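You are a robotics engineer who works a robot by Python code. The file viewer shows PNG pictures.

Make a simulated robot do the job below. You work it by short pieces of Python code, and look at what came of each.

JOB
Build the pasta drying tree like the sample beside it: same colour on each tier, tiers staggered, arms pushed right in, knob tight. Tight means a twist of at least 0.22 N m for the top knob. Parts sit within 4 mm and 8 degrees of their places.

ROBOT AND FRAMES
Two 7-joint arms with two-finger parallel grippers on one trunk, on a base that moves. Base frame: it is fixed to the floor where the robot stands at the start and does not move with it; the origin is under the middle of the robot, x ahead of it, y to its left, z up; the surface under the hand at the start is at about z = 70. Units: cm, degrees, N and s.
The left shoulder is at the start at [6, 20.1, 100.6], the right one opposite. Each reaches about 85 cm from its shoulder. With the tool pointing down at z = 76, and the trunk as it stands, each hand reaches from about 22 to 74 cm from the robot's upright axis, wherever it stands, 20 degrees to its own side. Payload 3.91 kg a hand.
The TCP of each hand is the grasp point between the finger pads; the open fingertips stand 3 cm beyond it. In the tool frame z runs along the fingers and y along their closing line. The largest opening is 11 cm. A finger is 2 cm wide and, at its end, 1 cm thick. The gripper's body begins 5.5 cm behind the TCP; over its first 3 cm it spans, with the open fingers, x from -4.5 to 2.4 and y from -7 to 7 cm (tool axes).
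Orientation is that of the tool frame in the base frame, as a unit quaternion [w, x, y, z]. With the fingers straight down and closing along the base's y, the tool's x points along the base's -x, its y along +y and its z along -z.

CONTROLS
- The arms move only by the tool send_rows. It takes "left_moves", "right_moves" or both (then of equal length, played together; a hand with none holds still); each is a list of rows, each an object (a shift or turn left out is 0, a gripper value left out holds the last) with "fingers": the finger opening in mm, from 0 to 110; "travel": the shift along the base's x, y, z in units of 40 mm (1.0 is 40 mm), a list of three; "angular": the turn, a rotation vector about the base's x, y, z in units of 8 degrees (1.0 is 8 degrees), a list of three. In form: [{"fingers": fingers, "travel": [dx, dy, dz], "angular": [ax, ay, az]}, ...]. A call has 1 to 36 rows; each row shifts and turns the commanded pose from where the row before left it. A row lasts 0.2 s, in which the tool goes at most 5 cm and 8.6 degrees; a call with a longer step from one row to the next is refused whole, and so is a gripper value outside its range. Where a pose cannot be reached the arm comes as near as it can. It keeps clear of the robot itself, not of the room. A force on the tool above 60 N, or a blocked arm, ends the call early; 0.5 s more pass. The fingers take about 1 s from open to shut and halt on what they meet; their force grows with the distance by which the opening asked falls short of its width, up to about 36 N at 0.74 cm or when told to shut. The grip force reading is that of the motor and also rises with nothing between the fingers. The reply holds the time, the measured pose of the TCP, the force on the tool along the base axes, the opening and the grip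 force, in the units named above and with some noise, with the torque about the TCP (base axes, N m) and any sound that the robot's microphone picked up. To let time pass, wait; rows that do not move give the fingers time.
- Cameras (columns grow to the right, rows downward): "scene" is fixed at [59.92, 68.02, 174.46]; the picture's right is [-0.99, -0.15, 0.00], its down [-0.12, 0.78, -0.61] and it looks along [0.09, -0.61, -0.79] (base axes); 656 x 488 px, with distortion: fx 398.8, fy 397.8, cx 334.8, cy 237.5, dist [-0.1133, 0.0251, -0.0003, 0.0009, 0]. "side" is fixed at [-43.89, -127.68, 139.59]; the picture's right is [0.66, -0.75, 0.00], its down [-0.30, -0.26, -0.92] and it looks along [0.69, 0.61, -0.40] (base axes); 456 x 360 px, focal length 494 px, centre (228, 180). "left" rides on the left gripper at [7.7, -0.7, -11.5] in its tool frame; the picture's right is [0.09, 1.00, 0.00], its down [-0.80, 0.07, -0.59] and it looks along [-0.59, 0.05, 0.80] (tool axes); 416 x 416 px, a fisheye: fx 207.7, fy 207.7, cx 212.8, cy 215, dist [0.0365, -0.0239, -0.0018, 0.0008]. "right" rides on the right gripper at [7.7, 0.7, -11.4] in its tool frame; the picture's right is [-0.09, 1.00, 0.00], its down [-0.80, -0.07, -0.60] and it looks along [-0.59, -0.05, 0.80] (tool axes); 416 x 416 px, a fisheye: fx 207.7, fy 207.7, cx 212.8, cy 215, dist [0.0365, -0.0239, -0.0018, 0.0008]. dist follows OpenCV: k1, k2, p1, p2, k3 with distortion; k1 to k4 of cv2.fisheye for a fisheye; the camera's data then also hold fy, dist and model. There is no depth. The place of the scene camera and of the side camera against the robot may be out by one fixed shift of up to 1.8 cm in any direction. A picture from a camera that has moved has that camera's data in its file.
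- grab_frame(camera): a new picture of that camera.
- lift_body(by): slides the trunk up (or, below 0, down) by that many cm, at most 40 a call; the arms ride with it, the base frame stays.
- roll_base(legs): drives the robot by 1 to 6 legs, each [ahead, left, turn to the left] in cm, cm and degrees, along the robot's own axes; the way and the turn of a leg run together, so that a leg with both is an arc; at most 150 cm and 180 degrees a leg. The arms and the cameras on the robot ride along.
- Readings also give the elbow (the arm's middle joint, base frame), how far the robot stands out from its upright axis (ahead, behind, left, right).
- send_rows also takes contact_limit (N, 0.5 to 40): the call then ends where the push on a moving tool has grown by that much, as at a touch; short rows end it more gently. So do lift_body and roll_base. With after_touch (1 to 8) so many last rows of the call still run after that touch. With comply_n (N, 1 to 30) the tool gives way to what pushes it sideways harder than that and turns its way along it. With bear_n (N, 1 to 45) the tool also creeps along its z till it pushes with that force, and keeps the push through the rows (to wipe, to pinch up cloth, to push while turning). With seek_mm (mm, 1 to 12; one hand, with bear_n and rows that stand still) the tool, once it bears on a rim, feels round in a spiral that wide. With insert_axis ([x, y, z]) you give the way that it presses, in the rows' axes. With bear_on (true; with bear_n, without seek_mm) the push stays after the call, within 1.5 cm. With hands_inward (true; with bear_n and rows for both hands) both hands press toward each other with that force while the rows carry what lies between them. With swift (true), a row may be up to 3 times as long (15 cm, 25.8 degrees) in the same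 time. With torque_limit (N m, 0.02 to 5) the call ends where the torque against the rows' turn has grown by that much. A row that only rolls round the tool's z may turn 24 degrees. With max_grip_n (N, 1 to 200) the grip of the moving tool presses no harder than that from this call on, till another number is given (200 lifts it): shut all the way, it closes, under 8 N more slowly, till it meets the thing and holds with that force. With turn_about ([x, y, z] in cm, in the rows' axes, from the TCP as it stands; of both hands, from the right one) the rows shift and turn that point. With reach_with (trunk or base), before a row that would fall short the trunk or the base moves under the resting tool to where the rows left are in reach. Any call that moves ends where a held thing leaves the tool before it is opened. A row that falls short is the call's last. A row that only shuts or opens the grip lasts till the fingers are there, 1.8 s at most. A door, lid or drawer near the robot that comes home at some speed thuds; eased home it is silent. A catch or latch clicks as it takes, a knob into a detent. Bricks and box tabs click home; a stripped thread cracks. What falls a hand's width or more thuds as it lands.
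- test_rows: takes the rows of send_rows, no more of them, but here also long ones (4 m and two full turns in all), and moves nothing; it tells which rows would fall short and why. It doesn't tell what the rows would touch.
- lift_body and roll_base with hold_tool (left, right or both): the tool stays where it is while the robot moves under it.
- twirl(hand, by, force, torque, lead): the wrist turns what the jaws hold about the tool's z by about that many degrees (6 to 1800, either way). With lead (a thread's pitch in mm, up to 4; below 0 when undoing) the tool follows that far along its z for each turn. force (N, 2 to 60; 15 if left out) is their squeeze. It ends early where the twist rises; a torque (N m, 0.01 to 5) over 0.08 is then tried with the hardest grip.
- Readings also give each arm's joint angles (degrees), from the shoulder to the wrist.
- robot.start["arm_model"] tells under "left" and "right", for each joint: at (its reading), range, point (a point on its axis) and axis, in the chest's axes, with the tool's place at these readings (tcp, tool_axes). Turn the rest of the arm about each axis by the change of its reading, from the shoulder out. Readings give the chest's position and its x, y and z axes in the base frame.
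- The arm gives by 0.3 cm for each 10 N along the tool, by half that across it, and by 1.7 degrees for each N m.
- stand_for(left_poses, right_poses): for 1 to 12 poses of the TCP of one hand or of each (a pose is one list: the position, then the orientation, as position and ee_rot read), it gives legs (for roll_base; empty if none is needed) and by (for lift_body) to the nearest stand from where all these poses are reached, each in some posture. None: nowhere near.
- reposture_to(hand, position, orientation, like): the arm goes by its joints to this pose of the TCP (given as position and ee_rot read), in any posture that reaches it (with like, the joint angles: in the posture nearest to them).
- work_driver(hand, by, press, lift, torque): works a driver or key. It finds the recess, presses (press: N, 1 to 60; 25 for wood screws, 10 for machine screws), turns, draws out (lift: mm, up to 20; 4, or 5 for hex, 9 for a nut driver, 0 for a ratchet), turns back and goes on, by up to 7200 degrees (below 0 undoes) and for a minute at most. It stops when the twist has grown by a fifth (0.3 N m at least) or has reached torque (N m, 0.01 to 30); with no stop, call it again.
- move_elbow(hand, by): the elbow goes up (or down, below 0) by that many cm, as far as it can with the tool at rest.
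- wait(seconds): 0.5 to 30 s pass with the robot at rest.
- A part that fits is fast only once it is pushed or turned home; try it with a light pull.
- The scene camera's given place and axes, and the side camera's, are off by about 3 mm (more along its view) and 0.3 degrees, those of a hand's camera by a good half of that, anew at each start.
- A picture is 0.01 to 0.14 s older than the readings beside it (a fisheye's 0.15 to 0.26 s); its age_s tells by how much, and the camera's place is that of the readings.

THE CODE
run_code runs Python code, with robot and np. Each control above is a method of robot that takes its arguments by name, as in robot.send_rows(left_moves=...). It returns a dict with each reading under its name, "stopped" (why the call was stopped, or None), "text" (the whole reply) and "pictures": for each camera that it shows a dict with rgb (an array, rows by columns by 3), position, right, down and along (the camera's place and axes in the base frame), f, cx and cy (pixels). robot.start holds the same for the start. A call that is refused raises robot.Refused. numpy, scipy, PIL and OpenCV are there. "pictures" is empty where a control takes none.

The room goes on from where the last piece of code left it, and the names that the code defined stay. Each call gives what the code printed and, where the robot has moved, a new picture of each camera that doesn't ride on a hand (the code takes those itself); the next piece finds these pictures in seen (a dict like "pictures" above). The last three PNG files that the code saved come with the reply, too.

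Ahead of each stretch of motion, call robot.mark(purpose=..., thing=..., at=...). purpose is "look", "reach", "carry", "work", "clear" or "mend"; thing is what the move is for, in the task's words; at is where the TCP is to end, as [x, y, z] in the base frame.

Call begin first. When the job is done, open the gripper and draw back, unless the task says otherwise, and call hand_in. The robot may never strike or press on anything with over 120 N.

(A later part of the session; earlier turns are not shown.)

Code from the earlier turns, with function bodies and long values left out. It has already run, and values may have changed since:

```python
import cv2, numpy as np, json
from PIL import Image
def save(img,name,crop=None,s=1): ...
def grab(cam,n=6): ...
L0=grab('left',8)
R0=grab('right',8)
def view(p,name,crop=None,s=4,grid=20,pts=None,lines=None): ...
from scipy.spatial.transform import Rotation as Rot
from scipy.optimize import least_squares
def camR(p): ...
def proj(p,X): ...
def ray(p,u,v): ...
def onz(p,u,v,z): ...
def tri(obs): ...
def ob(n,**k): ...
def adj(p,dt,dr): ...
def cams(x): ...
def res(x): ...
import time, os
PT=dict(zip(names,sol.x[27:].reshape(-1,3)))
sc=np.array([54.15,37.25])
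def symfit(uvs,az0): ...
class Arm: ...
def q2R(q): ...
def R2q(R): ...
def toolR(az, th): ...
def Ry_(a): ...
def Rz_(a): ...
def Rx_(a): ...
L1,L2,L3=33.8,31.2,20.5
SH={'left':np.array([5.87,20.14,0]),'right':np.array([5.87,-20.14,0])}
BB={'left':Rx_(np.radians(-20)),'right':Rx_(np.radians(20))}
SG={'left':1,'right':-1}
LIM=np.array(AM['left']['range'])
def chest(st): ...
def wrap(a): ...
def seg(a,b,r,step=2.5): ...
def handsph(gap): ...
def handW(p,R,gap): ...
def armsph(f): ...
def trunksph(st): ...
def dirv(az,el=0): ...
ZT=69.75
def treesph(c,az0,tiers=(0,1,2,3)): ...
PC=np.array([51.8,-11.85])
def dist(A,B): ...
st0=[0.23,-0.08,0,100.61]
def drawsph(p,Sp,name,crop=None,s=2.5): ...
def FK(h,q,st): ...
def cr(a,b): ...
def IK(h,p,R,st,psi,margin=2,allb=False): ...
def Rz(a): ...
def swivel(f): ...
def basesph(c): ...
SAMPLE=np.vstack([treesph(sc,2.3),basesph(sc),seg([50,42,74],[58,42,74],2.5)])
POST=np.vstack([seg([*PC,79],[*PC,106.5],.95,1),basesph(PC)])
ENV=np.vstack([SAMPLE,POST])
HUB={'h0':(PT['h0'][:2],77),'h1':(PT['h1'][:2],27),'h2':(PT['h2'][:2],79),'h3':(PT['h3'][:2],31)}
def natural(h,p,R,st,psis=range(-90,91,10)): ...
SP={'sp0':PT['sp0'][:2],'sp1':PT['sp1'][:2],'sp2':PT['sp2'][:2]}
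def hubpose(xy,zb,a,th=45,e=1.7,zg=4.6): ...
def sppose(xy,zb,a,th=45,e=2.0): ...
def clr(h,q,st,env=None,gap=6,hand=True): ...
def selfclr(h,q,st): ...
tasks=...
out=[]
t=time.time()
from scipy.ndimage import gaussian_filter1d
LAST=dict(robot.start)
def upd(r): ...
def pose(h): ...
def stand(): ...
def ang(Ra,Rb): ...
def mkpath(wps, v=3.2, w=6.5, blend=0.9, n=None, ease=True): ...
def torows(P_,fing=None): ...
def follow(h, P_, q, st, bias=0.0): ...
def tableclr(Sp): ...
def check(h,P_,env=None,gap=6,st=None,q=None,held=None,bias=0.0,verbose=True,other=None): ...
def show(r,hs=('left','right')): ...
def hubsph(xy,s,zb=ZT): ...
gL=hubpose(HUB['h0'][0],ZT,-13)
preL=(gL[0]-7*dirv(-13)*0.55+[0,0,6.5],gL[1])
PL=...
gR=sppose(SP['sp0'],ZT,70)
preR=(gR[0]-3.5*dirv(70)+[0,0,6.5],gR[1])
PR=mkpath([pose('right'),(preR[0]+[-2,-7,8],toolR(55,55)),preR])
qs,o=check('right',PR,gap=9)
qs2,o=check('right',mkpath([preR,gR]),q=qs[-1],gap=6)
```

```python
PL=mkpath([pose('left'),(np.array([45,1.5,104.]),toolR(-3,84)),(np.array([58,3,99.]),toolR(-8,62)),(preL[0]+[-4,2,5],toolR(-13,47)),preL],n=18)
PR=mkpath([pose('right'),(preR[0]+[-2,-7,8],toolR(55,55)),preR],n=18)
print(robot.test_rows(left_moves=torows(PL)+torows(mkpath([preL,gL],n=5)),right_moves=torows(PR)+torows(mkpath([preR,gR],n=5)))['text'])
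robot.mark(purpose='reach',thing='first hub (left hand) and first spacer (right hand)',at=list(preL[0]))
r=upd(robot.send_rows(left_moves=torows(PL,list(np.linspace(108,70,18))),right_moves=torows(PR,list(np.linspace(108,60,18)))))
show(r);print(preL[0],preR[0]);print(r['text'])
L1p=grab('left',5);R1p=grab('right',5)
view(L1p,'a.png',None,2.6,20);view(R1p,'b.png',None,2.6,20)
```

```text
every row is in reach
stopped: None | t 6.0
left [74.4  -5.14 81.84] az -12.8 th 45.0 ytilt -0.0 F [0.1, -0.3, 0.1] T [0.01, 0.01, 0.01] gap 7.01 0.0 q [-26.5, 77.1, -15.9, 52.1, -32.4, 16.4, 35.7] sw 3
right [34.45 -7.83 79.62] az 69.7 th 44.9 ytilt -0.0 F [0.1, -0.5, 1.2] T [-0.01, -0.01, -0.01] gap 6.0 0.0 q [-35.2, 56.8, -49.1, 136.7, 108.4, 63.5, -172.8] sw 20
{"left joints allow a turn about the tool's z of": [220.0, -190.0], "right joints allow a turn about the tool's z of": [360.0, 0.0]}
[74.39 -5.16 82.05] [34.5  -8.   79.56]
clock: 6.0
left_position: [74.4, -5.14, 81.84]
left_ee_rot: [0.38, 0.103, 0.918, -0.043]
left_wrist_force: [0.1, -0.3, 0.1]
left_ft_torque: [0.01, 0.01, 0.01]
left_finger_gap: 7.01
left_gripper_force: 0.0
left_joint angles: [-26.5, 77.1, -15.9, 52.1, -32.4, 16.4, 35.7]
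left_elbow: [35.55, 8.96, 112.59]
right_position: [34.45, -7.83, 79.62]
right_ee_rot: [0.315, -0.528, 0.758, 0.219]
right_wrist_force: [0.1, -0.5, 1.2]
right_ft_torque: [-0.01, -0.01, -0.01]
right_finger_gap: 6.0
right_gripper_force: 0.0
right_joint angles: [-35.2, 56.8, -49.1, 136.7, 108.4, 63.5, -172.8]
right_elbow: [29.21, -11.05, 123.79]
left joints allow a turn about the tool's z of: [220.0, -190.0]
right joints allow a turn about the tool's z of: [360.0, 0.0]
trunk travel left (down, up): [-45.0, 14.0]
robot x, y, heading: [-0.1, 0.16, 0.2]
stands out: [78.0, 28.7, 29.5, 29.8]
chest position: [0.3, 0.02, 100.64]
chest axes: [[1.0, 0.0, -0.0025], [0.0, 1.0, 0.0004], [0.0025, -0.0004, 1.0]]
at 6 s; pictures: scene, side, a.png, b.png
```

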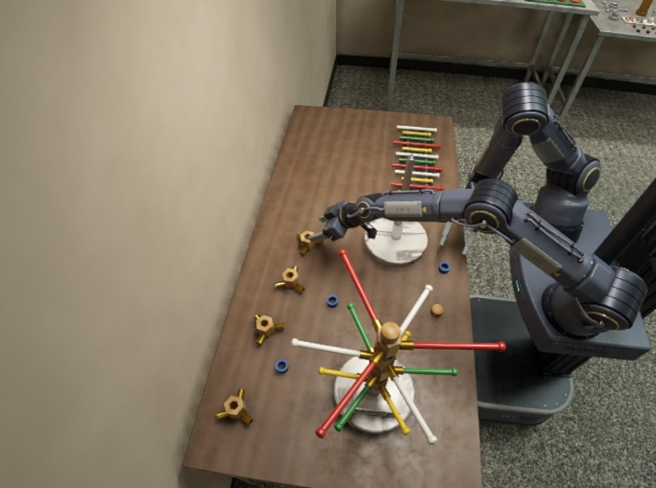

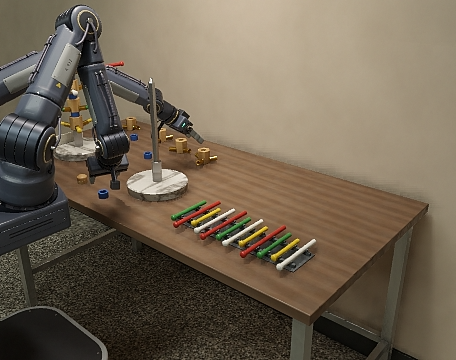

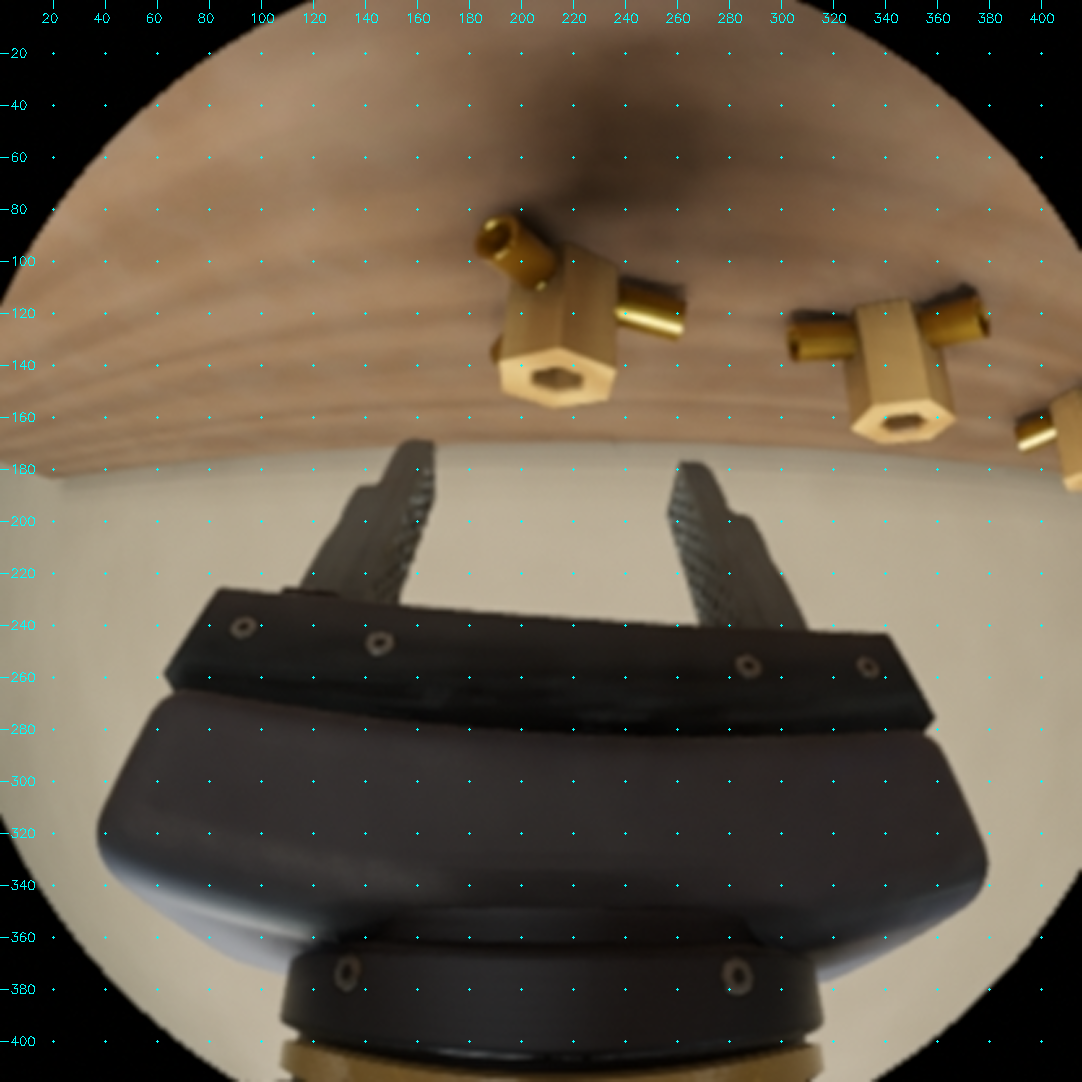

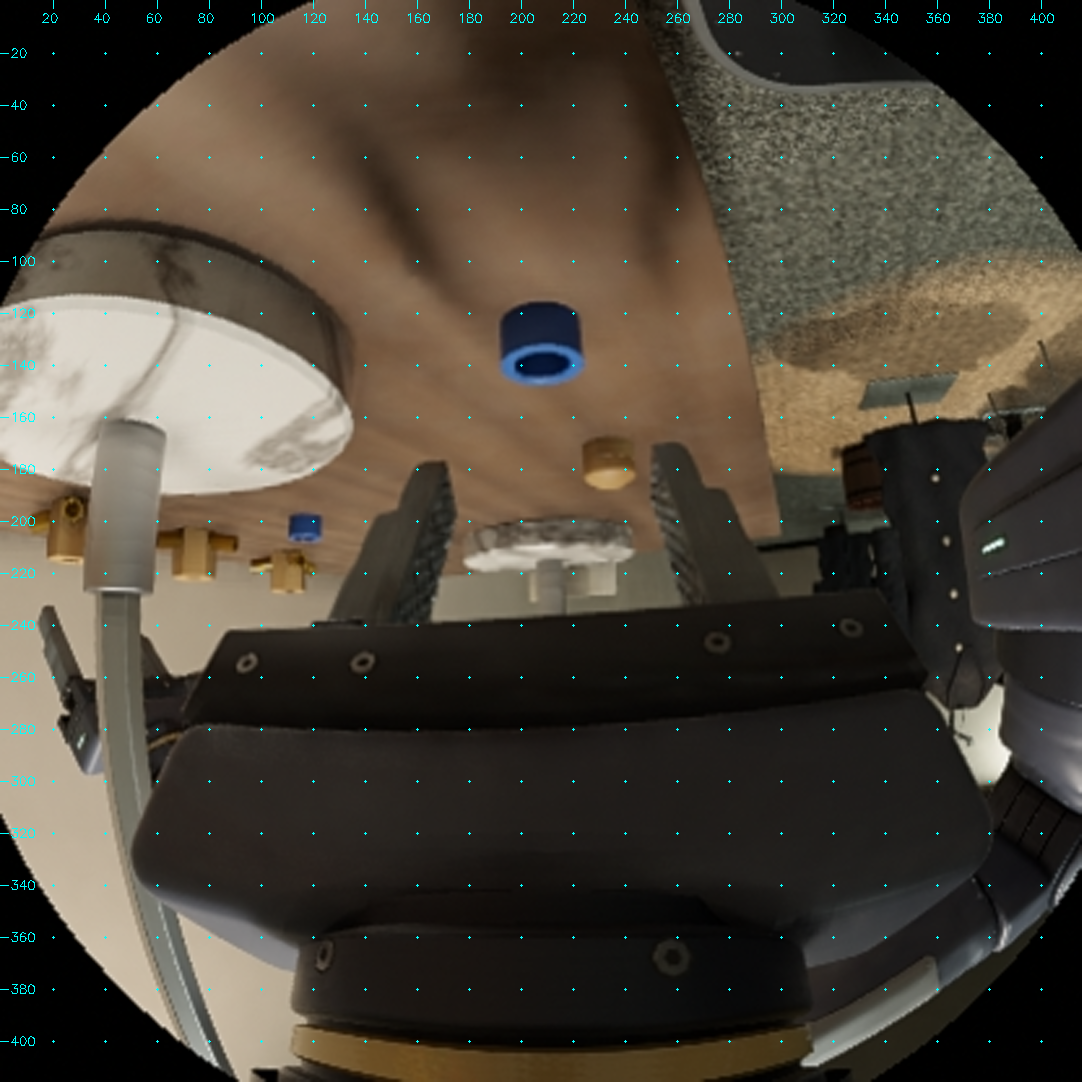

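```python
def jac(h,q,st):
    qq=np.radians(q);c,Rc=chest(st);S_=c+Rc@SH[h];g=SG[h];B=Rc@BB[h]
    R1=B@Rz_(g*qq[0]);R3=R1@Ry_(qq[1])@Rz_(-g*qq[2]);E=S_+L1*R3[:,2]
    R5=R3@Ry_(qq[3])@Rz_(-g*qq[4]);W=E+L2*R5[:,2];R7=R5@Ry_(qq[5])@Rz_(-g*qq[6]);p=W+L3*R7[:,2]
    A=np.array([g*B[:,2],R1[:,1],-g*R3[:,2],R3[:,1],-g*R5[:,2],R5[:,1],-g*R7[:,2]]);Pp=np.array([S_,S_,S_,E,W,W,W])
    return p,R7,np.r_[np.cross(A,p-Pp).T,A.T]
def dls(h,P_,q,st,sub=2,it=8,lam=.02,wr=.3,kns=0,rest=None,W=None):
    q=np.array(q,float);qs=[q.copy()];Wi=np.ones(7) if W is None else 1/np.array(W)
    for a,b in zip(P_[:-1],P_[1:]):
        rv=Rot.from_matrix(b[1]@a[1].T).as_rotvec()
        for s in range(1,sub+1):
            p=a[0]+(b[0]-a[0])*s/sub;R=Rot.from_rotvec(rv*s/sub).as_matrix()@a[1]
            for k in range(it):
                pp,RR,J=jac(h,q,st);sc_=np.array([.01]*3+[wr]*3);J=J*sc_[:,None]
                e=np.r_[p-pp,Rot.from_matrix(R@RR.T).as_rotvec()]*sc_
                Ji=(Wi[:,None]*J.T)@np.linalg.inv((J*Wi)@J.T+lam**2*np.eye(6));dq=np.degrees(Ji@e)
                if kns: dq+=kns*(np.eye(7)-Ji@J)@(rest-q)
                q=np.clip(q+dq,LIM[:,0],LIM[:,1])
        qs.append(q.copy())
    return qs
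for h,P_ in(('left',PL),('right',PR)):
    print(h,'real',LAST[h+'_joint angles'])
    for lam in(.01,.05):
        print(lam,dls(h,P_,robot.start[h+'_joint angles'],st0,lam=lam,it=4)[-1])
    for k in(.01,.03):
        print('ns',k,dls(h,P_,robot.start[h+'_joint angles'],st0,it=4,kns=k,rest=np.array(robot.start[h+'_joint angles']))[-1],dls(h,P_,robot.start[h+'_joint angles'],st0,it=4,kns=k,rest=LIM.mean(1))[-1])
print(np.array(dls('right',PR,robot.start['right_joint angles'],st0,it=4)))
view(L1p,'a.png',(175,70,275,170),11,10);view(R1p,'b.png',(0,150,130,416),4.5,10)
D1=grab('side',8);view(D1,'c.png',(120,65,230,205),8,10)
```

```text
left real [-26.5, 77.1, -15.9, 52.1, -32.4, 16.4, 35.7]
0.01 [-25.88  77.38 -15.03  51.37 -32.75  16.75  35.12]
0.05 [-25.89  77.38 -15.05  51.38 -32.72  16.74  35.1 ]
ns 0.01 [-26.07  77.43 -15.5   51.37 -31.72  16.64  34.48] [-28.05  78.05 -20.38  51.38 -20.49  15.65  27.34]
ns 0.03 [-26.3   77.49 -16.05  51.36 -30.51  16.53  33.73] [-29.63  78.68 -24.36  51.4  -10.5   15.15  20.7 ]
right real [-35.2, 56.8, -49.1, 136.7, 108.4, 63.5, -172.8]
0.01 [ -13.17   44.21  -24.03  136.15  105.88   41.49 -172.  ]
0.05 [  50.21   55.09   46.75  136.16   57.21  -12.33 -150.68]
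ns 0.01 [  43.65   50.22   39.05  136.16   24.85   -7.01 -115.63] [  44.79   50.96   40.37  136.16   32.95   -7.63 -124.15]
ns 0.03 [ 38.44  47.36  33.09 136.15 -18.24  -6.67 -70.69] [ 38.81  47.57  33.54 136.16 -15.09  -6.6  -73.96]
[[  21.8    -6.4    -6.4   111.4   -20.     66.4   -21.5 ]
 [  21.54   -6.49   -6.39  112.46  -19.38   65.33  -22.58]
 [  20.7    -7.32   -6.07  115.25  -18.08   62.47  -24.62]
 [  19.42   -8.23   -5.72  119.07  -16.11   58.31  -27.76]
 [  18.03   -8.77   -5.48  122.69  -13.96   54.03  -31.19]
 [  16.51   -8.89   -5.36  126.1   -11.59   49.6   -34.98]
 [  14.87   -8.54   -5.37  129.31   -8.9    45.    -39.23]
 [  13.08   -7.66   -5.52  132.29   -5.75   40.22  -44.09]
 [  11.16   -6.19   -5.8   135.03   -1.85   35.25  -49.87]
 [   9.14   -4.07   -6.18  137.48    3.3    30.15  -57.1 ]
 [   7.28   -1.25   -6.41  139.61   10.68   25.07  -66.74]
 [   6.51    2.32   -5.54  141.36   21.77   20.34  -80.31]
 [   9.18    6.76   -1.18  142.61   37.56   16.34  -98.91]
 [  17.23   12.54    8.68  143.11   56.12   12.76 -120.99]
 [  29.64   20.68   23.08  142.61   74.77    7.87 -144.62]
 [  40.77   31.07   35.82  140.54   91.76    1.64 -168.46]
 [  15.3    33.98    7.22  138.79  105.61   18.5  -172.  ]
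 [  -0.29   39.33   -9.87  136.95  105.58   30.66 -172.  ]
 [ -10.18   43.27  -20.69  136.07  105.66   39.06 -172.  ]]
at 6 s; pictures: a.png, b.png, c.png
```

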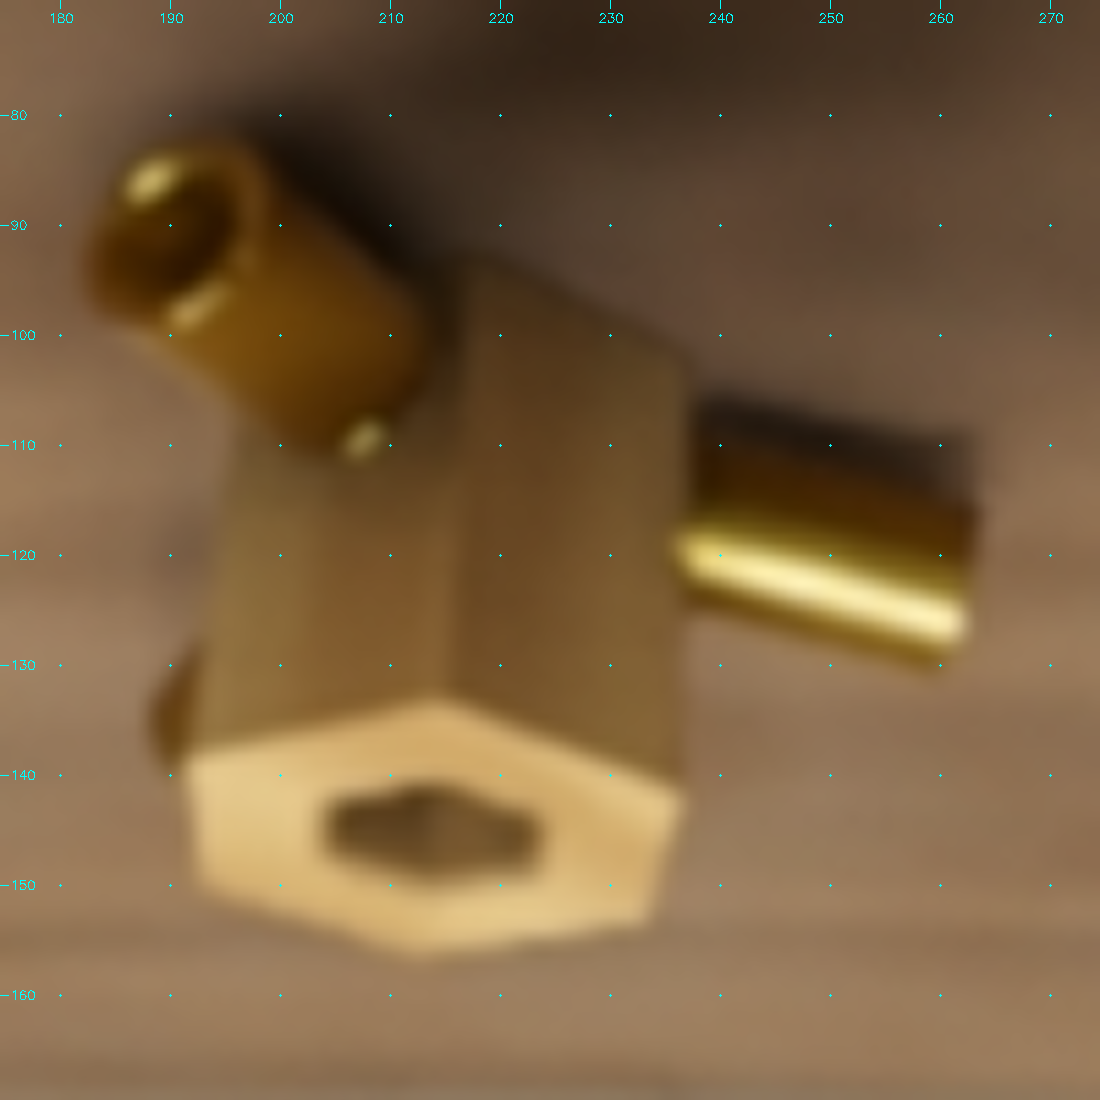

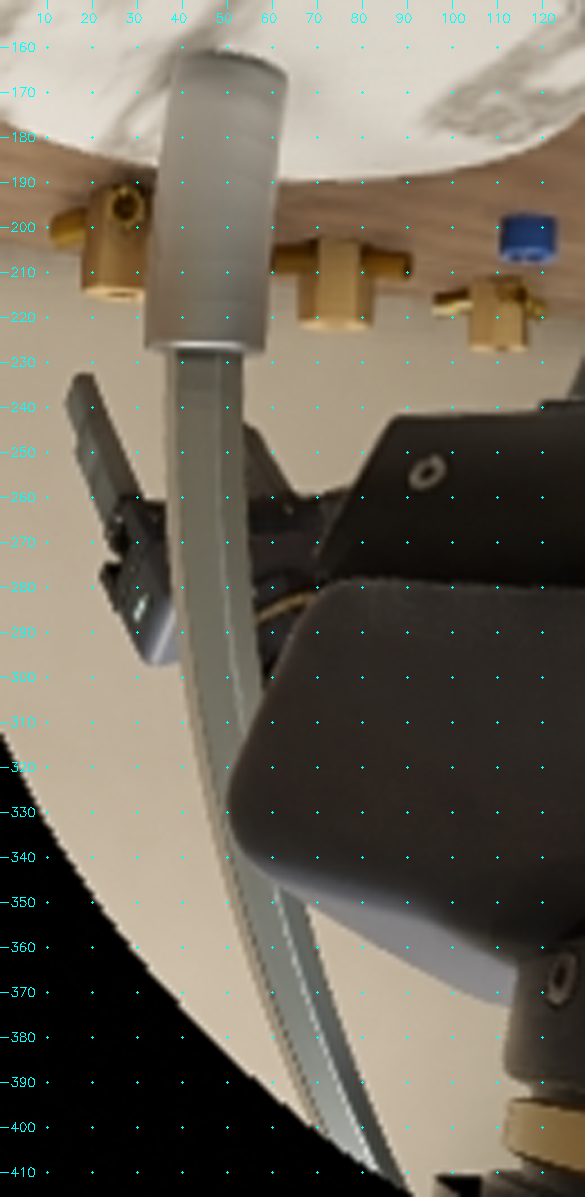

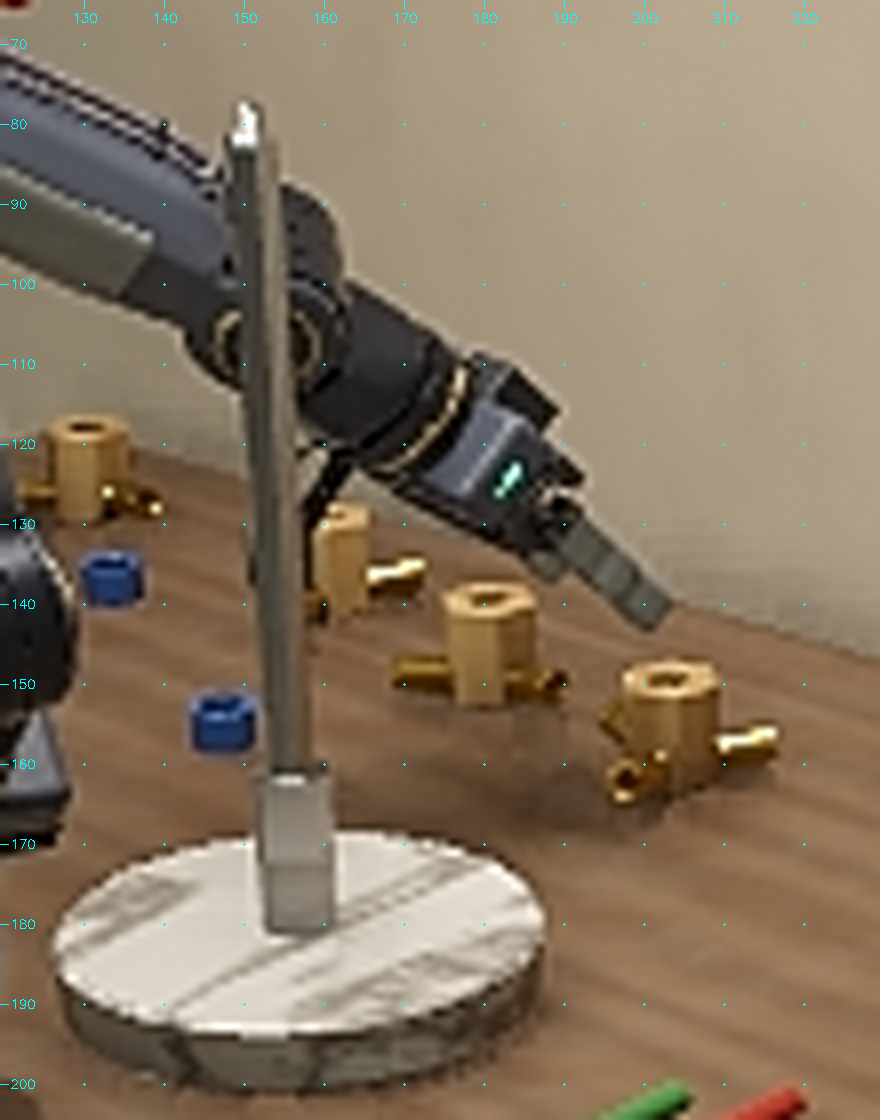

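```python
from scipy.ndimage import map_coordinates
def samp(img,uv):
    return np.stack([map_coordinates(img[...,c].astype(np.float32),[uv[...,1],uv[...,0]],order=3,mode='nearest') for c in range(3)],-1)
def findedges(p,X,T,rng=2.0,thr=4):
    uv=proj(p,X);t=proj(p,X+.01*T)-uv;t/=np.linalg.norm(t,axis=1)[:,None];nrm=np.c_[-t[:,1],t[:,0]]
    s=np.arange(-rng-.6,rng+.61,.1);G=uv[:,None]+s[None,:,None]*nrm[:,None]
    I=sum(samp(p['rgb'],G+k*t[:,None]) for k in(-.7,0,.7))/3
    g=np.linalg.norm(I[:,12:]-I[:,:-12],axis=2)/1.2;ss=s[6:-6];k=(g*np.exp(-.5*(ss/(rng*1.2))**2)).argmax(1)
    for _ in range(6):
        kk=np.clip(k,1,len(ss)-2);i=np.arange(len(k));k=np.where(g[i,kk+1]>g[i,kk],kk+1,np.where(g[i,kk-1]>g[i,kk],kk-1,k))
    gm=g[np.arange(len(k)),k];ok=(gm>thr)&(k>0)&(k<len(ss)-1)
    return uv+ss[k][:,None]*nrm,nrm,ok,gm
def lin(a,b,n=6,m=.18):
    a=np.array(a,float);b=np.array(b,float);t=np.linspace(m,1-m,n)[:,None];d=(b-a)/np.linalg.norm(b-a);return a+(b-a)*t,np.tile(d,(n,1))
def cat(E): return np.vstack([e[0] for e in E]),np.vstack([e[1] for e in E])
def circ(c,r,a0=0,a1=360,n=24,R=np.eye(3)):
    a=np.radians(np.linspace(a0,a1,n,endpoint=(a1-a0<360)));return np.array(c)+r*np.c_[np.cos(a),np.sin(a),0*a]@R.T,np.c_[-np.sin(a),np.cos(a),0*a]@R.T
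def edgefit(fn,x0,sig,rngs=(3,2,1.5),thr=4,verbose=True):
    # fn(x)-> list of (cam,X,T); sig = prior sigma
    x0=np.array(x0,float);x=x0.copy();sig=np.array(sig,float)
    for rng in rngs:
        M=[findedges(p,X,T,rng,thr) for p,X,T in fn(x)]
        def r(x): return np.concatenate([(((proj(p,X)-m[0])*m[1]).sum(1)*m[2])/.3 for (p,X,T),m in zip(fn(x),M)]+[(x-x0)/sig])
        s=least_squares(r,x,loss='cauchy',f_scale=1.5,x_scale=sig);x=s.x
    sd=np.sqrt(np.diag(np.linalg.pinv(s.jac.T@s.jac)));n=sum(m[2].sum() for m in M)
    if verbose: print('fit',np.round(x,3).tolist(),'sd',np.round(sd,3).tolist(),'n',n,'/',sum(len(m[2]) for m in M),'mad px %.2f'%(np.median(np.abs(s.fun[:-len(x)][s.fun[:-len(x)]!=0]))*.3))
    return x,M
def overlay(p,X,name,s=None,pad=14,M=None):
    uv=proj(p,X);c=(uv[:,0].min()-pad,uv[:,1].min()-pad,uv[:,0].max()+pad,uv[:,1].max()+pad);c=[int(max(0,a)) for a in c]
    s=s or min(14,int(900/max(c[2]-c[0],c[3]-c[1])));im=view(p,None,c,s,10)
    for u,v in uv: cv2.circle(im,(int(round((u-c[0]+.5)*s-.5)),int(round((v-c[1]+.5)*s-.5))),2,(255,0,255),-1)
    if name:Image.fromarray(im).save(name)
    return im
def hexc(c,af,s,z): return [np.r_[c,z]+af/np.sqrt(3)*dirv(s+30+60*k) for k in range(6)]
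def hubedges(p,c,s,zt,af=4.0,bore=1.7,H=5.0,full=True):
    o=hexc(c,af,s,zt);b=hexc(c,bore,s,zt);lo=hexc(c,af,s,zt-H);E=[]
    for k in range(6):
        E.append(lin(o[k-1],o[k]));E.append(lin(b[k-1],b[k],3,.3))
    if full:
        v=p['position']-np.r_[c,zt];vis=[(v-af/2*dirv(s+60*k))@dirv(s+60*k)>0 for k in range(6)]
        for k in range(6):
            if vis[k]!=vis[(k+1)%6]: E.append(lin(o[k],o[k]-[0,0,2.4]))
            if vis[k] and k%2==1: E.append(lin(lo[k-1],lo[k]))
    return cat(E)
x,M=edgefit(lambda x:[(L1p,*hubedges(L1p,x[:2],x[2],x[3],x[4],x[5],x[6],full=False))],[79.3,-6.3,77,74.75,4,1.7,5],[.5,.5,5,.01,.3,.3,.3],rngs=(5,3,2,1.5))
overlay(L1p,hubedges(L1p,x[:2],x[2],x[3],x[4],x[5],x[6])[0],'a.png')
def spedges(p,c,zt,ro=1.6,ri=1.0,H=2.0,top=(0,360)):
    v=p['position'][:2]-c;a=np.degrees(np.arctan2(v[1],v[0]));b=np.degrees(np.arccos(1.6/np.linalg.norm(v)))
    E=[circ([*c,zt],ro,a+top[0],a+top[1]),circ([*c,zt],ri,n=16),circ([*c,zt-H],ro,a-65,a+65,10)]
    for g in(-1,1): E.append(lin(np.r_[c,zt]+ro*dirv(a+g*b),np.r_[c,zt-H]+ro*dirv(a+g*b)))
    return cat(E)
x,M=edgefit(lambda x:[(R1p,*spedges(R1p,x[:2],x[2],x[3],x[4],x[5]))],[36.2,-3.4,71.75,1.6,1.0,2],[.5,.5,.01,.2,.2,.3],rngs=(5,3,2,1.5))
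overlay(R1p,spedges(R1p,x[:2],x[2],x[3],x[4],x[5])[0],'b.png')
def fingerpts(h,gap,P=None):
    p,R=P or pose(h);E=[]
    for g in(1,-1):
        y=g*gap/2;E+=[lin([1,y,3],[1,y+g,3],4),lin([1,y,3],[-1,y,3]),lin([-1,y,3],[-1,y,0]),lin([1,y,3],[1,y,0]),lin([1,y+g,3],[1,y+g,0])]
    X,T=cat(E);return X@R.T+p,T@R.T
overlay(L1p,fingerpts('left',7.01)[0],'c.png')
for h,pp in(('left',L1p),('right',R1p)):
    p,R=pose(h);print(R.T@(pp['position']-p),(camR(pp)@R).round(4).tolist())
```

```text
fit [79.671, -6.354, 78.788, 74.75, 4.335, 1.942, 5.0] sd [0.024, 0.009, 0.826, 0.01, 0.018, 0.029, 0.3] n 54 / 54 mad px 0.11
fit [36.411, -3.16, 71.75, 1.591, 1.045, 1.916] sd [0.011, 0.022, 0.01, 0.007, 0.013, 0.019] n 62 / 62 mad px 0.09
[  7.56  -0.7  -11.57] [[0.089, 0.996, -0.0016], [-0.8014, 0.0706, -0.5939], [-0.5914, 0.0541, 0.8045]]
[  7.78   0.76 -11.34] [[-0.089, 0.996, -0.0007], [-0.8008, -0.072, -0.5946], [-0.5922, -0.0524, 0.8041]]
at 6 s; pictures: a.png, b.png, c.png
```

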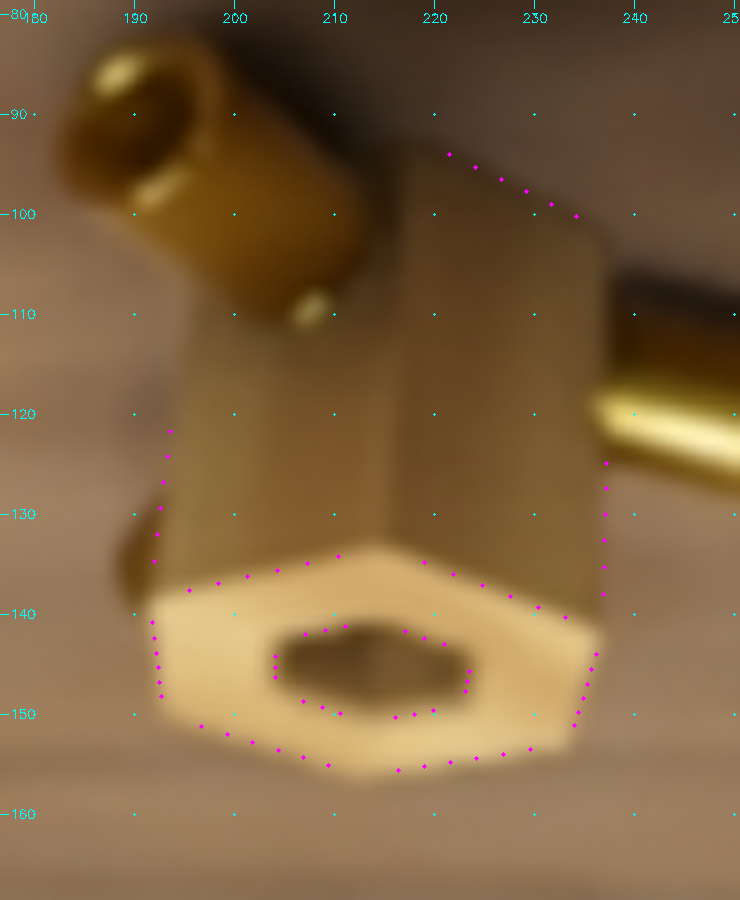

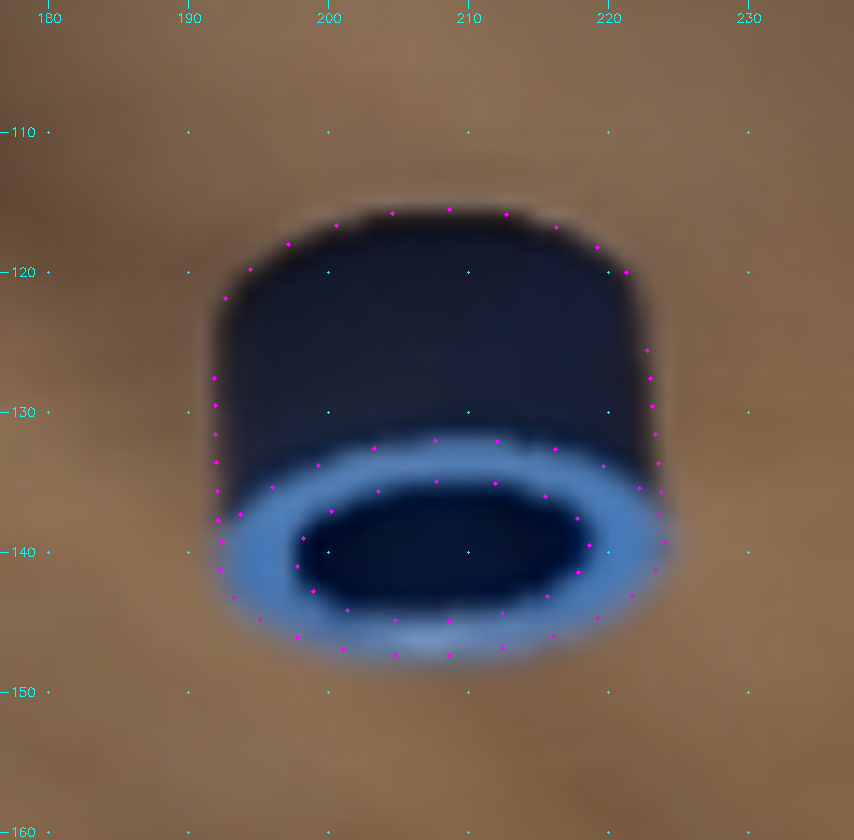

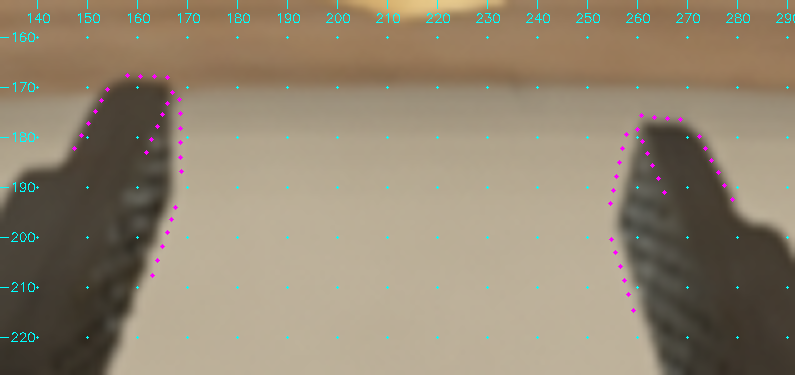

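```python
for h in('left','right'):
    A=[robot.grab_frame(camera=h)['pictures'][h] for i in range(8)]
    print(h,np.array([a['position'] for a in A]).T, np.array([a['along'] for a in A]).std(0)*57.3)
print(robot.grab_frame(camera='left')['text'])
for i in range(3):
    r=robot.wait(seconds=0.5);print(r['left_position'],r['left_ee_rot'],r['right_position'],r['right_ee_rot'],r['left_wrist_force'],r['right_wrist_force'],r['left_joint angles'],r['chest position'])
upd(r)
for h in('left','right'): print(FK(h,LAST[h+'_joint angles'],stand())['p'],robot.grab_frame(camera=h)['pictures'][h]['position'])
```

```text
left [[61.06 61.06 61.06 61.06 61.06 61.06 61.06 61.06]
 [-2.82 -2.82 -2.82 -2.82 -2.82 -2.82 -2.82 -2.82]
 [84.68 84.68 84.68 84.68 84.68 84.68 84.68 84.68]] [0. 0. 0.]
right [[ 29.05  29.05  29.05  29.05  29.05  29.05  29.05  29.05]
 [-20.25 -20.25 -20.25 -20.25 -20.25 -20.25 -20.25 -20.25]
 [ 82.11  82.11  82.11  82.11  82.11  82.11  82.11  82.11]] [0. 0. 0.]
taken
[74.4, -5.14, 81.84] [0.38, 0.103, 0.918, -0.043] [34.44, -7.79, 79.65] [0.315, -0.528, 0.758, 0.219] [-0.1, 0.4, -0.7] [0.2, 0.8, 0.1] [-26.5, 77.1, -15.9, 52.1, -32.4, 16.4, 35.7] [0.3, 0.02, 100.64]
[74.4, -5.14, 81.85] [0.38, 0.103, 0.918, -0.043] [34.44, -7.79, 79.66] [0.315, -0.528, 0.758, 0.219] [0.4, 0.2, -0.3] [-0.6, -0.8, -0.6] [-26.5, 77.1, -15.9, 52.1, -32.4, 16.4, 35.7] [0.3, 0.02, 100.64]
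[74.4, -5.14, 81.84] [0.38, 0.103, 0.918, -0.043] [34.44, -7.79, 79.65] [0.315, -0.528, 0.758, 0.219] [-0.2, -0.2, 0.3] [0.0, 0.4, -0.1] [-26.5, 77.1, -15.9, 52.1, -32.4, 16.4, 35.7] [0.3, 0.02, 100.64]
[74.27 -5.08 82.21] [61.06 -2.83 84.68]
[34.42 -7.78 79.75] [ 29.03 -20.21  82.15]
at 8 s; pictures: scene, side
```

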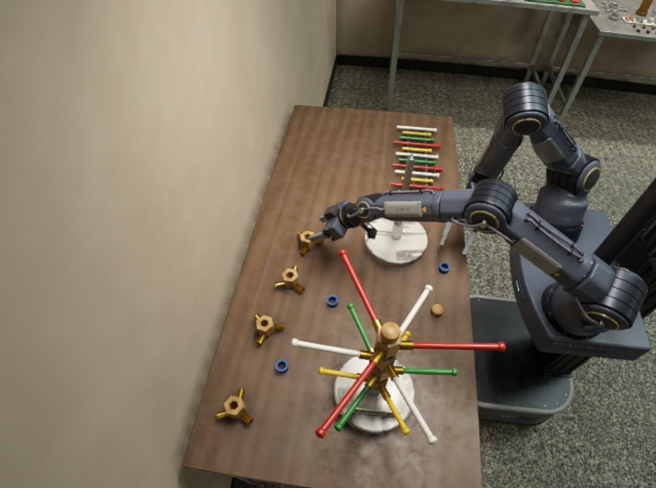

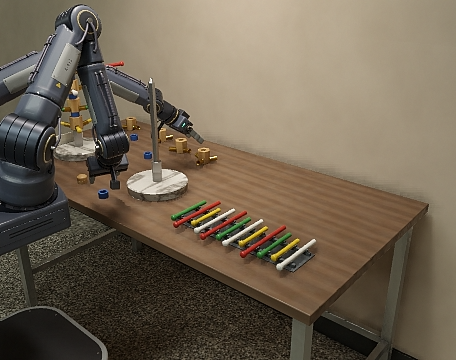

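```python
MC={'left':np.array([7.72,-.73,-11.45]),'right':np.array([7.72,.73,-11.45])}
def orth(M):U,_,Vt=np.linalg.svd(M);return U@Vt
MR={h:orth(np.array([[g*.089,.996,0],[-.801,g*.0715,-.5943],[-.592,g*.053,.804]])) for h,g in SG.items()}
def posec(h,pic=None):
    pic=pic or robot.grab_frame(camera=h)['pictures'][h]
    R=camR(pic).T@MR[h];return pic['position']-R@MC[h],R
def check(h,P_,env=None,gap=6,st=None,q=None,held=None,verbose=True,other=None,lam=.02):
    st=st or stand();env=ENV if env is None else env
    qs=dls(h,P_,LAST[h+'_joint angles'] if q is None else q,st,it=4,lam=lam);o=[]
    if other is None:
        oh='left' if h=='right' else 'right';f=FK(oh,LAST[oh+'_joint angles'],st);other=np.vstack([armsph(f),handW(f['p'],f['R'],LAST[oh+'_finger_gap'])])
    for i,((p,R),qq) in enumerate(zip(P_,qs)):
        f=FK(h,qq,st);A=armsph(f);H=handW(p,R,gap)
        if held is not None:H=np.vstack([H,np.c_[held[:,:3]@R.T+p,held[:,3]]])
        ot=other[min(i,len(other)-1)] if isinstance(other,list) else other
        o.append([dist(A,env),dist(H,env),tableclr(H),selfclr(h,qq,st),dist(np.vstack([A,H]),ot),abs(qq[5]),np.min(np.minimum(qq-LIM[:,0],LIM[:,1]-qq)),swivel(f),np.linalg.norm(f['p']-p)])
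    o=np.array(o)
    if verbose: print(h,'n',len(P_)-1,'arm/hand/table/self/other/q6/lim',o[:,:7].min(0).round(1),'at',o[:,:7].argmin(0),'sw',o[[0,-1],7].round(),'err %.1f'%o[1:,8].max(),'q',qs[-1].round())
    return qs,o
def bodies(h,qs,st=None,gap=6):
    st=st or stand();o=[]
    for q in qs: f=FK(h,q,st);o.append(np.vstack([armsph(f),handW(f['p'],f['R'],gap)]))
    return o
for h in SH: print(posec(h)[0],pose(h)[0],ang(posec(h)[1],pose(h)[1]))
ZT=69.9
gL=hubpose([79.35,-6.29],ZT,-11.5);PL=mkpath([posec('left'),(gL[0]+[-.8,.15,2.2],gL[1]),gL],v=2)
qL,o=check('left',PL,gap=7)
for a in(70,60,50,40):
    gR=sppose([36.3,-3.4],ZT,a);PR=mkpath([posec('right'),(gR[0]+[0,0,2.5],gR[1]),gR],v=2)
    qR,o=check('right',PR)
    for a2 in(60,75,90):
        w=(np.r_[PC,107]-13*dirv(a2),toolR(a2,45))
        check('right',mkpath([gR,(gR[0]+[0,-2,7],gR[1]),(np.array([41,-21,92]),toolR((a+a2)/2,45)),w]),q=qR[-1],gap=3)
```

```text
[74.44 -5.11 82.03] [74.4  -5.14 81.84] 0.0855862781432167
[34.41 -7.74 79.54] [34.44 -7.79 79.65] 0.037359189587687844
left n 6 arm/hand/table/self/other/q6/lim [ 5.8  4.7  3.1 28.8  7.6 16.4 24.4] at [0 6 6 6 0 0 6] sw [3. 8.] err 0.0 q [-20.  94. -11.  27. -31.  24.  30.]
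right n 6 arm/hand/table/self/other/q6/lim [14.1  2.9  0.6  5.7 -2.2 63.4 -0.8] at [6 6 6 5 6 0 0] sw [20. 29.] err 0.0 q [ -38.   76.  -46.  129.  122.   72. -172.]
right n 16 arm/hand/table/self/other/q6/lim [14.1  3.9  0.6  5.7 -2.2 70.2  0. ] at [0 0 0 0 0 4 0] sw [29. 26.] err 0.0 q [ -54.   37.  -99.  102.   66.   89. -116.]
right n 16 arm/hand/table/self/other/q6/lim [14.1  3.9  0.6  5.7 -2.2 70.5  0. ] at [0 0 0 0 0 4 0] sw [29. 28.] err 0.0 q [ -37.   40.  -85.   86.   64.   99. -122.]
right n 17 arm/hand/table/self/other/q6/lim [14.1  3.9  0.6  5.7 -2.2 70.6  0. ] at [0 0 0 0 0 3 0] sw [29. 31.] err 0.0 q [ -23.   46.  -75.   69.   64.  110. -127.]
right n 6 arm/hand/table/self/other/q6/lim [15.4  3.1  0.6  4.5 -2.4 63.4 -0.8] at [6 6 6 5 6 0 0] sw [20. 26.] err 0.0 q [ -39.   76.  -42.  133.  134.   71. -172.]
right n 16 arm/hand/table/self/other/q6/lim [15.4  4.5  0.6  4.5 -2.4 64.9  0. ] at [0 1 0 0 0 6 0] sw [26. 20.] err 0.0 q [ -55.   33.  -96.  102.   62.   84. -113.]
right n 16 arm/hand/table/self/other/q6/lim [15.4  4.5  0.6  4.5 -2.4 65.5  0. ] at [0 1 0 0 0 5 0] sw [26. 23.] err 0.0 q [ -36.   37.  -81.   86.   61.   97. -121.]
right n 17 arm/hand/table/self/other/q6/lim [15.4  4.5  0.6  4.5 -2.4 66.1  0. ] at [0 1 0 0 0 4 0] sw [26. 27.] err 0.0 q [ -22.   44.  -71.   69.   61.  109. -126.]
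right n 7 arm/hand/table/self/other/q6/lim [16.3  3.   0.6  3.5 -2.4 63.4 -0.8] at [7 7 7 7 7 0 0] sw [20. 21.] err 0.0 q [ -40.   75.  -37.  137.  147.   69. -172.]
right n 16 arm/hand/table/self/other/q6/lim [16.3  4.5  0.6  3.5 -2.4 55.1  0. ] at [0 1 0 0 0 7 0] sw [21.  9.] err 0.0 q [ -56.   24.  -89.  102.   55.   77. -109.]
right n 16 arm/hand/table/self/other/q6/lim [16.3  4.5  0.6  3.5 -2.4 56.9  0. ] at [0 1 0 0 0 6 0] sw [21. 16.] err 0.0 q [ -34.   32.  -74.   86.   56.   92. -118.]
right n 17 arm/hand/table/self/other/q6/lim [16.3  4.5  0.6  3.5 -2.4 58.2  0. ] at [0 1 0 0 0 6 0] sw [21. 21.] err 0.0 q [ -21.   41.  -65.   69.   57.  106. -124.]
right n 8 arm/hand/table/self/other/q6/lim [17.4  3.1  0.6  1.7 -2.6 63.4 -0.8] at [8 8 8 6 8 0 0] sw [20. 17.] err 0.0 q [ -43.   76.  -32.  139.  162.   69. -170.]
right n 16 arm/hand/table/self/other/q6/lim [17.4  4.5  0.6  1.4 -2.6 44.7  2.1] at [0 1 0 2 0 8 0] sw [17. -3.] err 0.0 q [ -53.   16.  -79.  102.   46.   69. -102.]
right n 16 arm/hand/table/self/other/q6/lim [17.4  4.5  0.6  1.4 -2.6 47.7  2.1] at [0 0 0 2 0 7 0] sw [17.  9.] err 0.0 q [ -31.   28.  -66.   86.   51.   88. -115.]
right n 17 arm/hand/table/self/other/q6/lim [17.4  4.5  0.6  1.4 -2.6 50.1  2.1] at [0 1 0 2 0 7 0] sw [17. 16.] err 0.0 q [ -18.   38.  -59.   69.   53.  103. -122.]
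at 8 s; pictures: none, as the robot has not moved
```

```python
print(robot.test_rows(left_moves=torows(PL))['text'])
robot.mark(purpose='reach',thing='first hub',at=list(gL[0]))
r=upd(robot.send_rows(left_moves=torows(PL,65),contact_limit=8));show(r,['left'])
print(posec('left')[0],gL[0])
L2p=grab('left',4);view(L2p,'a.png',(130,100,300,250),6,10)
```

```text
every row is in reach
stopped: None | t 11.6
left [77.99 -6.04 75.69] az -11.7 th 45.0 ytilt -0.1 F [0.2, -1.1, -0.5] T [0.01, -0.02, -0.01] gap 6.55 0.1 q [-20.3, 92.4, -11.3, 29.4, -31.1, 22.5, 30.1] sw 8
{"left joints allow a turn about the tool's z of": [210.0, -160.0]}
[78.09 -5.76 75.72] [78.17 -6.05 75.7 ]
at 12 s; pictures: scene, side, a.png
```

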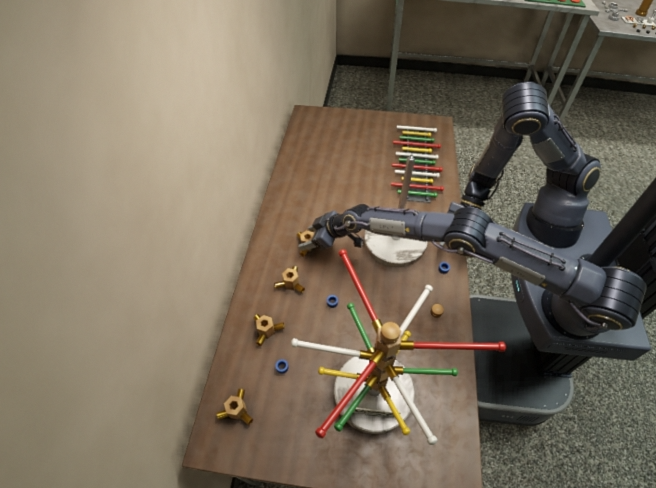

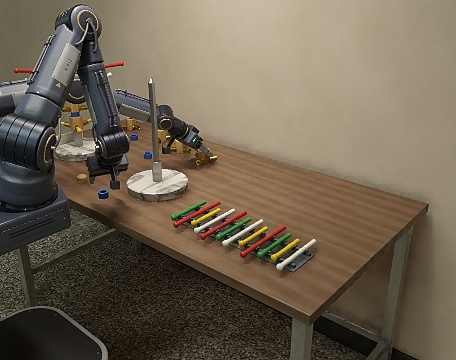

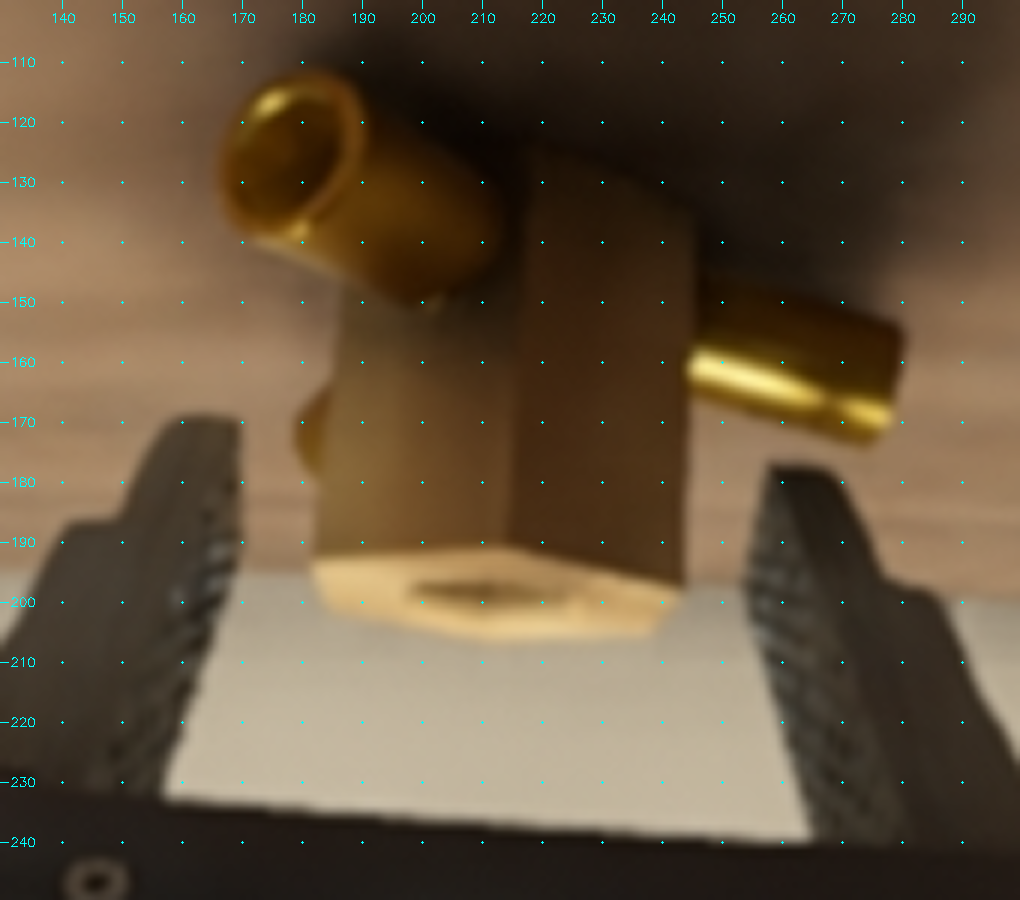

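```python
L1p['tcp']=np.array([74.4,-5.14,81.84]);R1p['tcp']=np.array([34.45,-7.83,79.62]);L2p['tcp']=pose('left')[0]
L0['tcp']=np.array(robot.start['left_position']);R0['tcp']=np.array(robot.start['right_position'])
for p_,h in((L0,'left'),(L1p,'left'),(L2p,'left'),(R0,'right'),(R1p,'right')):p_['h']=h
def shot(h,n=4):
    p=grab(h,n);p['tcp']=pose(h)[0];p['h']=h;p['gap']=LAST[h+'_finger_gap'];return p
HC={'left':np.zeros(6),'right':np.zeros(6)}
def toolof(p): return camR(p).T@MR[p['h']]
def hc(p,cal=None):
    h=p['h'];cal=HC[h] if cal is None else cal;R=toolof(p)
    return adj(dict(p,position=p['tcp']+R@(MC[h]+cal[:3])),0,R@cal[3:])
robot.mark(purpose='reach',thing='first hub',at=list(pose('left')[0]))
r=upd(robot.send_rows(left_moves=[{'fingers':0}]));show(r,['left'])
L3p=shot('left');view(L3p,'a.png',(130,100,300,250),6,10)
def f(x):
    return [(c,*hubedges(c,x[:2],x[2],x[3],x[4],x[5],x[6],full=fl)) for c,fl in((hc(L1p,x[7:13]),False),(hc(L2p,x[7:13]),True))]
x,M=edgefit(f,[79.35,-6.29,78.5,74.9,4.25,1.9,5,0,0,0,0,0,0],[.5,.5,5,.3,.3,.3,.2,.17,.17,.17,.17,.17,.17],rngs=(4,3,2,1.5))
c,X,T=f(x)[1];overlay(c,X,'b.png')
```

```text
stopped: None | t 12.8
left [77.97 -6.05 75.68] az -11.8 th 45.1 ytilt -0.1 F [1.3, 0.6, 0.2] T [0.01, -0.02, -0.01] gap 4.15 35.7 q [-20.3, 92.3, -11.3, 29.4, -31.1, 22.6, 30.0] sw 8
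{'left_mean force': [0.02, -0.19, 0.35], 'right_mean force': [0.07, -0.04, -0.06], "left joints allow a turn about the tool's z of": [210.0, -160.0]}
fit [78.628, -6.404, 78.586, 75.01, 4.078, 1.735, 4.732, -0.027, 0.047, 0.069, 0.661, 0.173, 0.057] sd [0.194, 0.171, 0.486, 0.159, 0.02, 0.027, 0.025, 0.163, 0.169, 0.177, 0.099, 0.132, 0.166] n 121 / 126 mad px 0.12
at 13 s; pictures: scene, side, a.png, b.png
```

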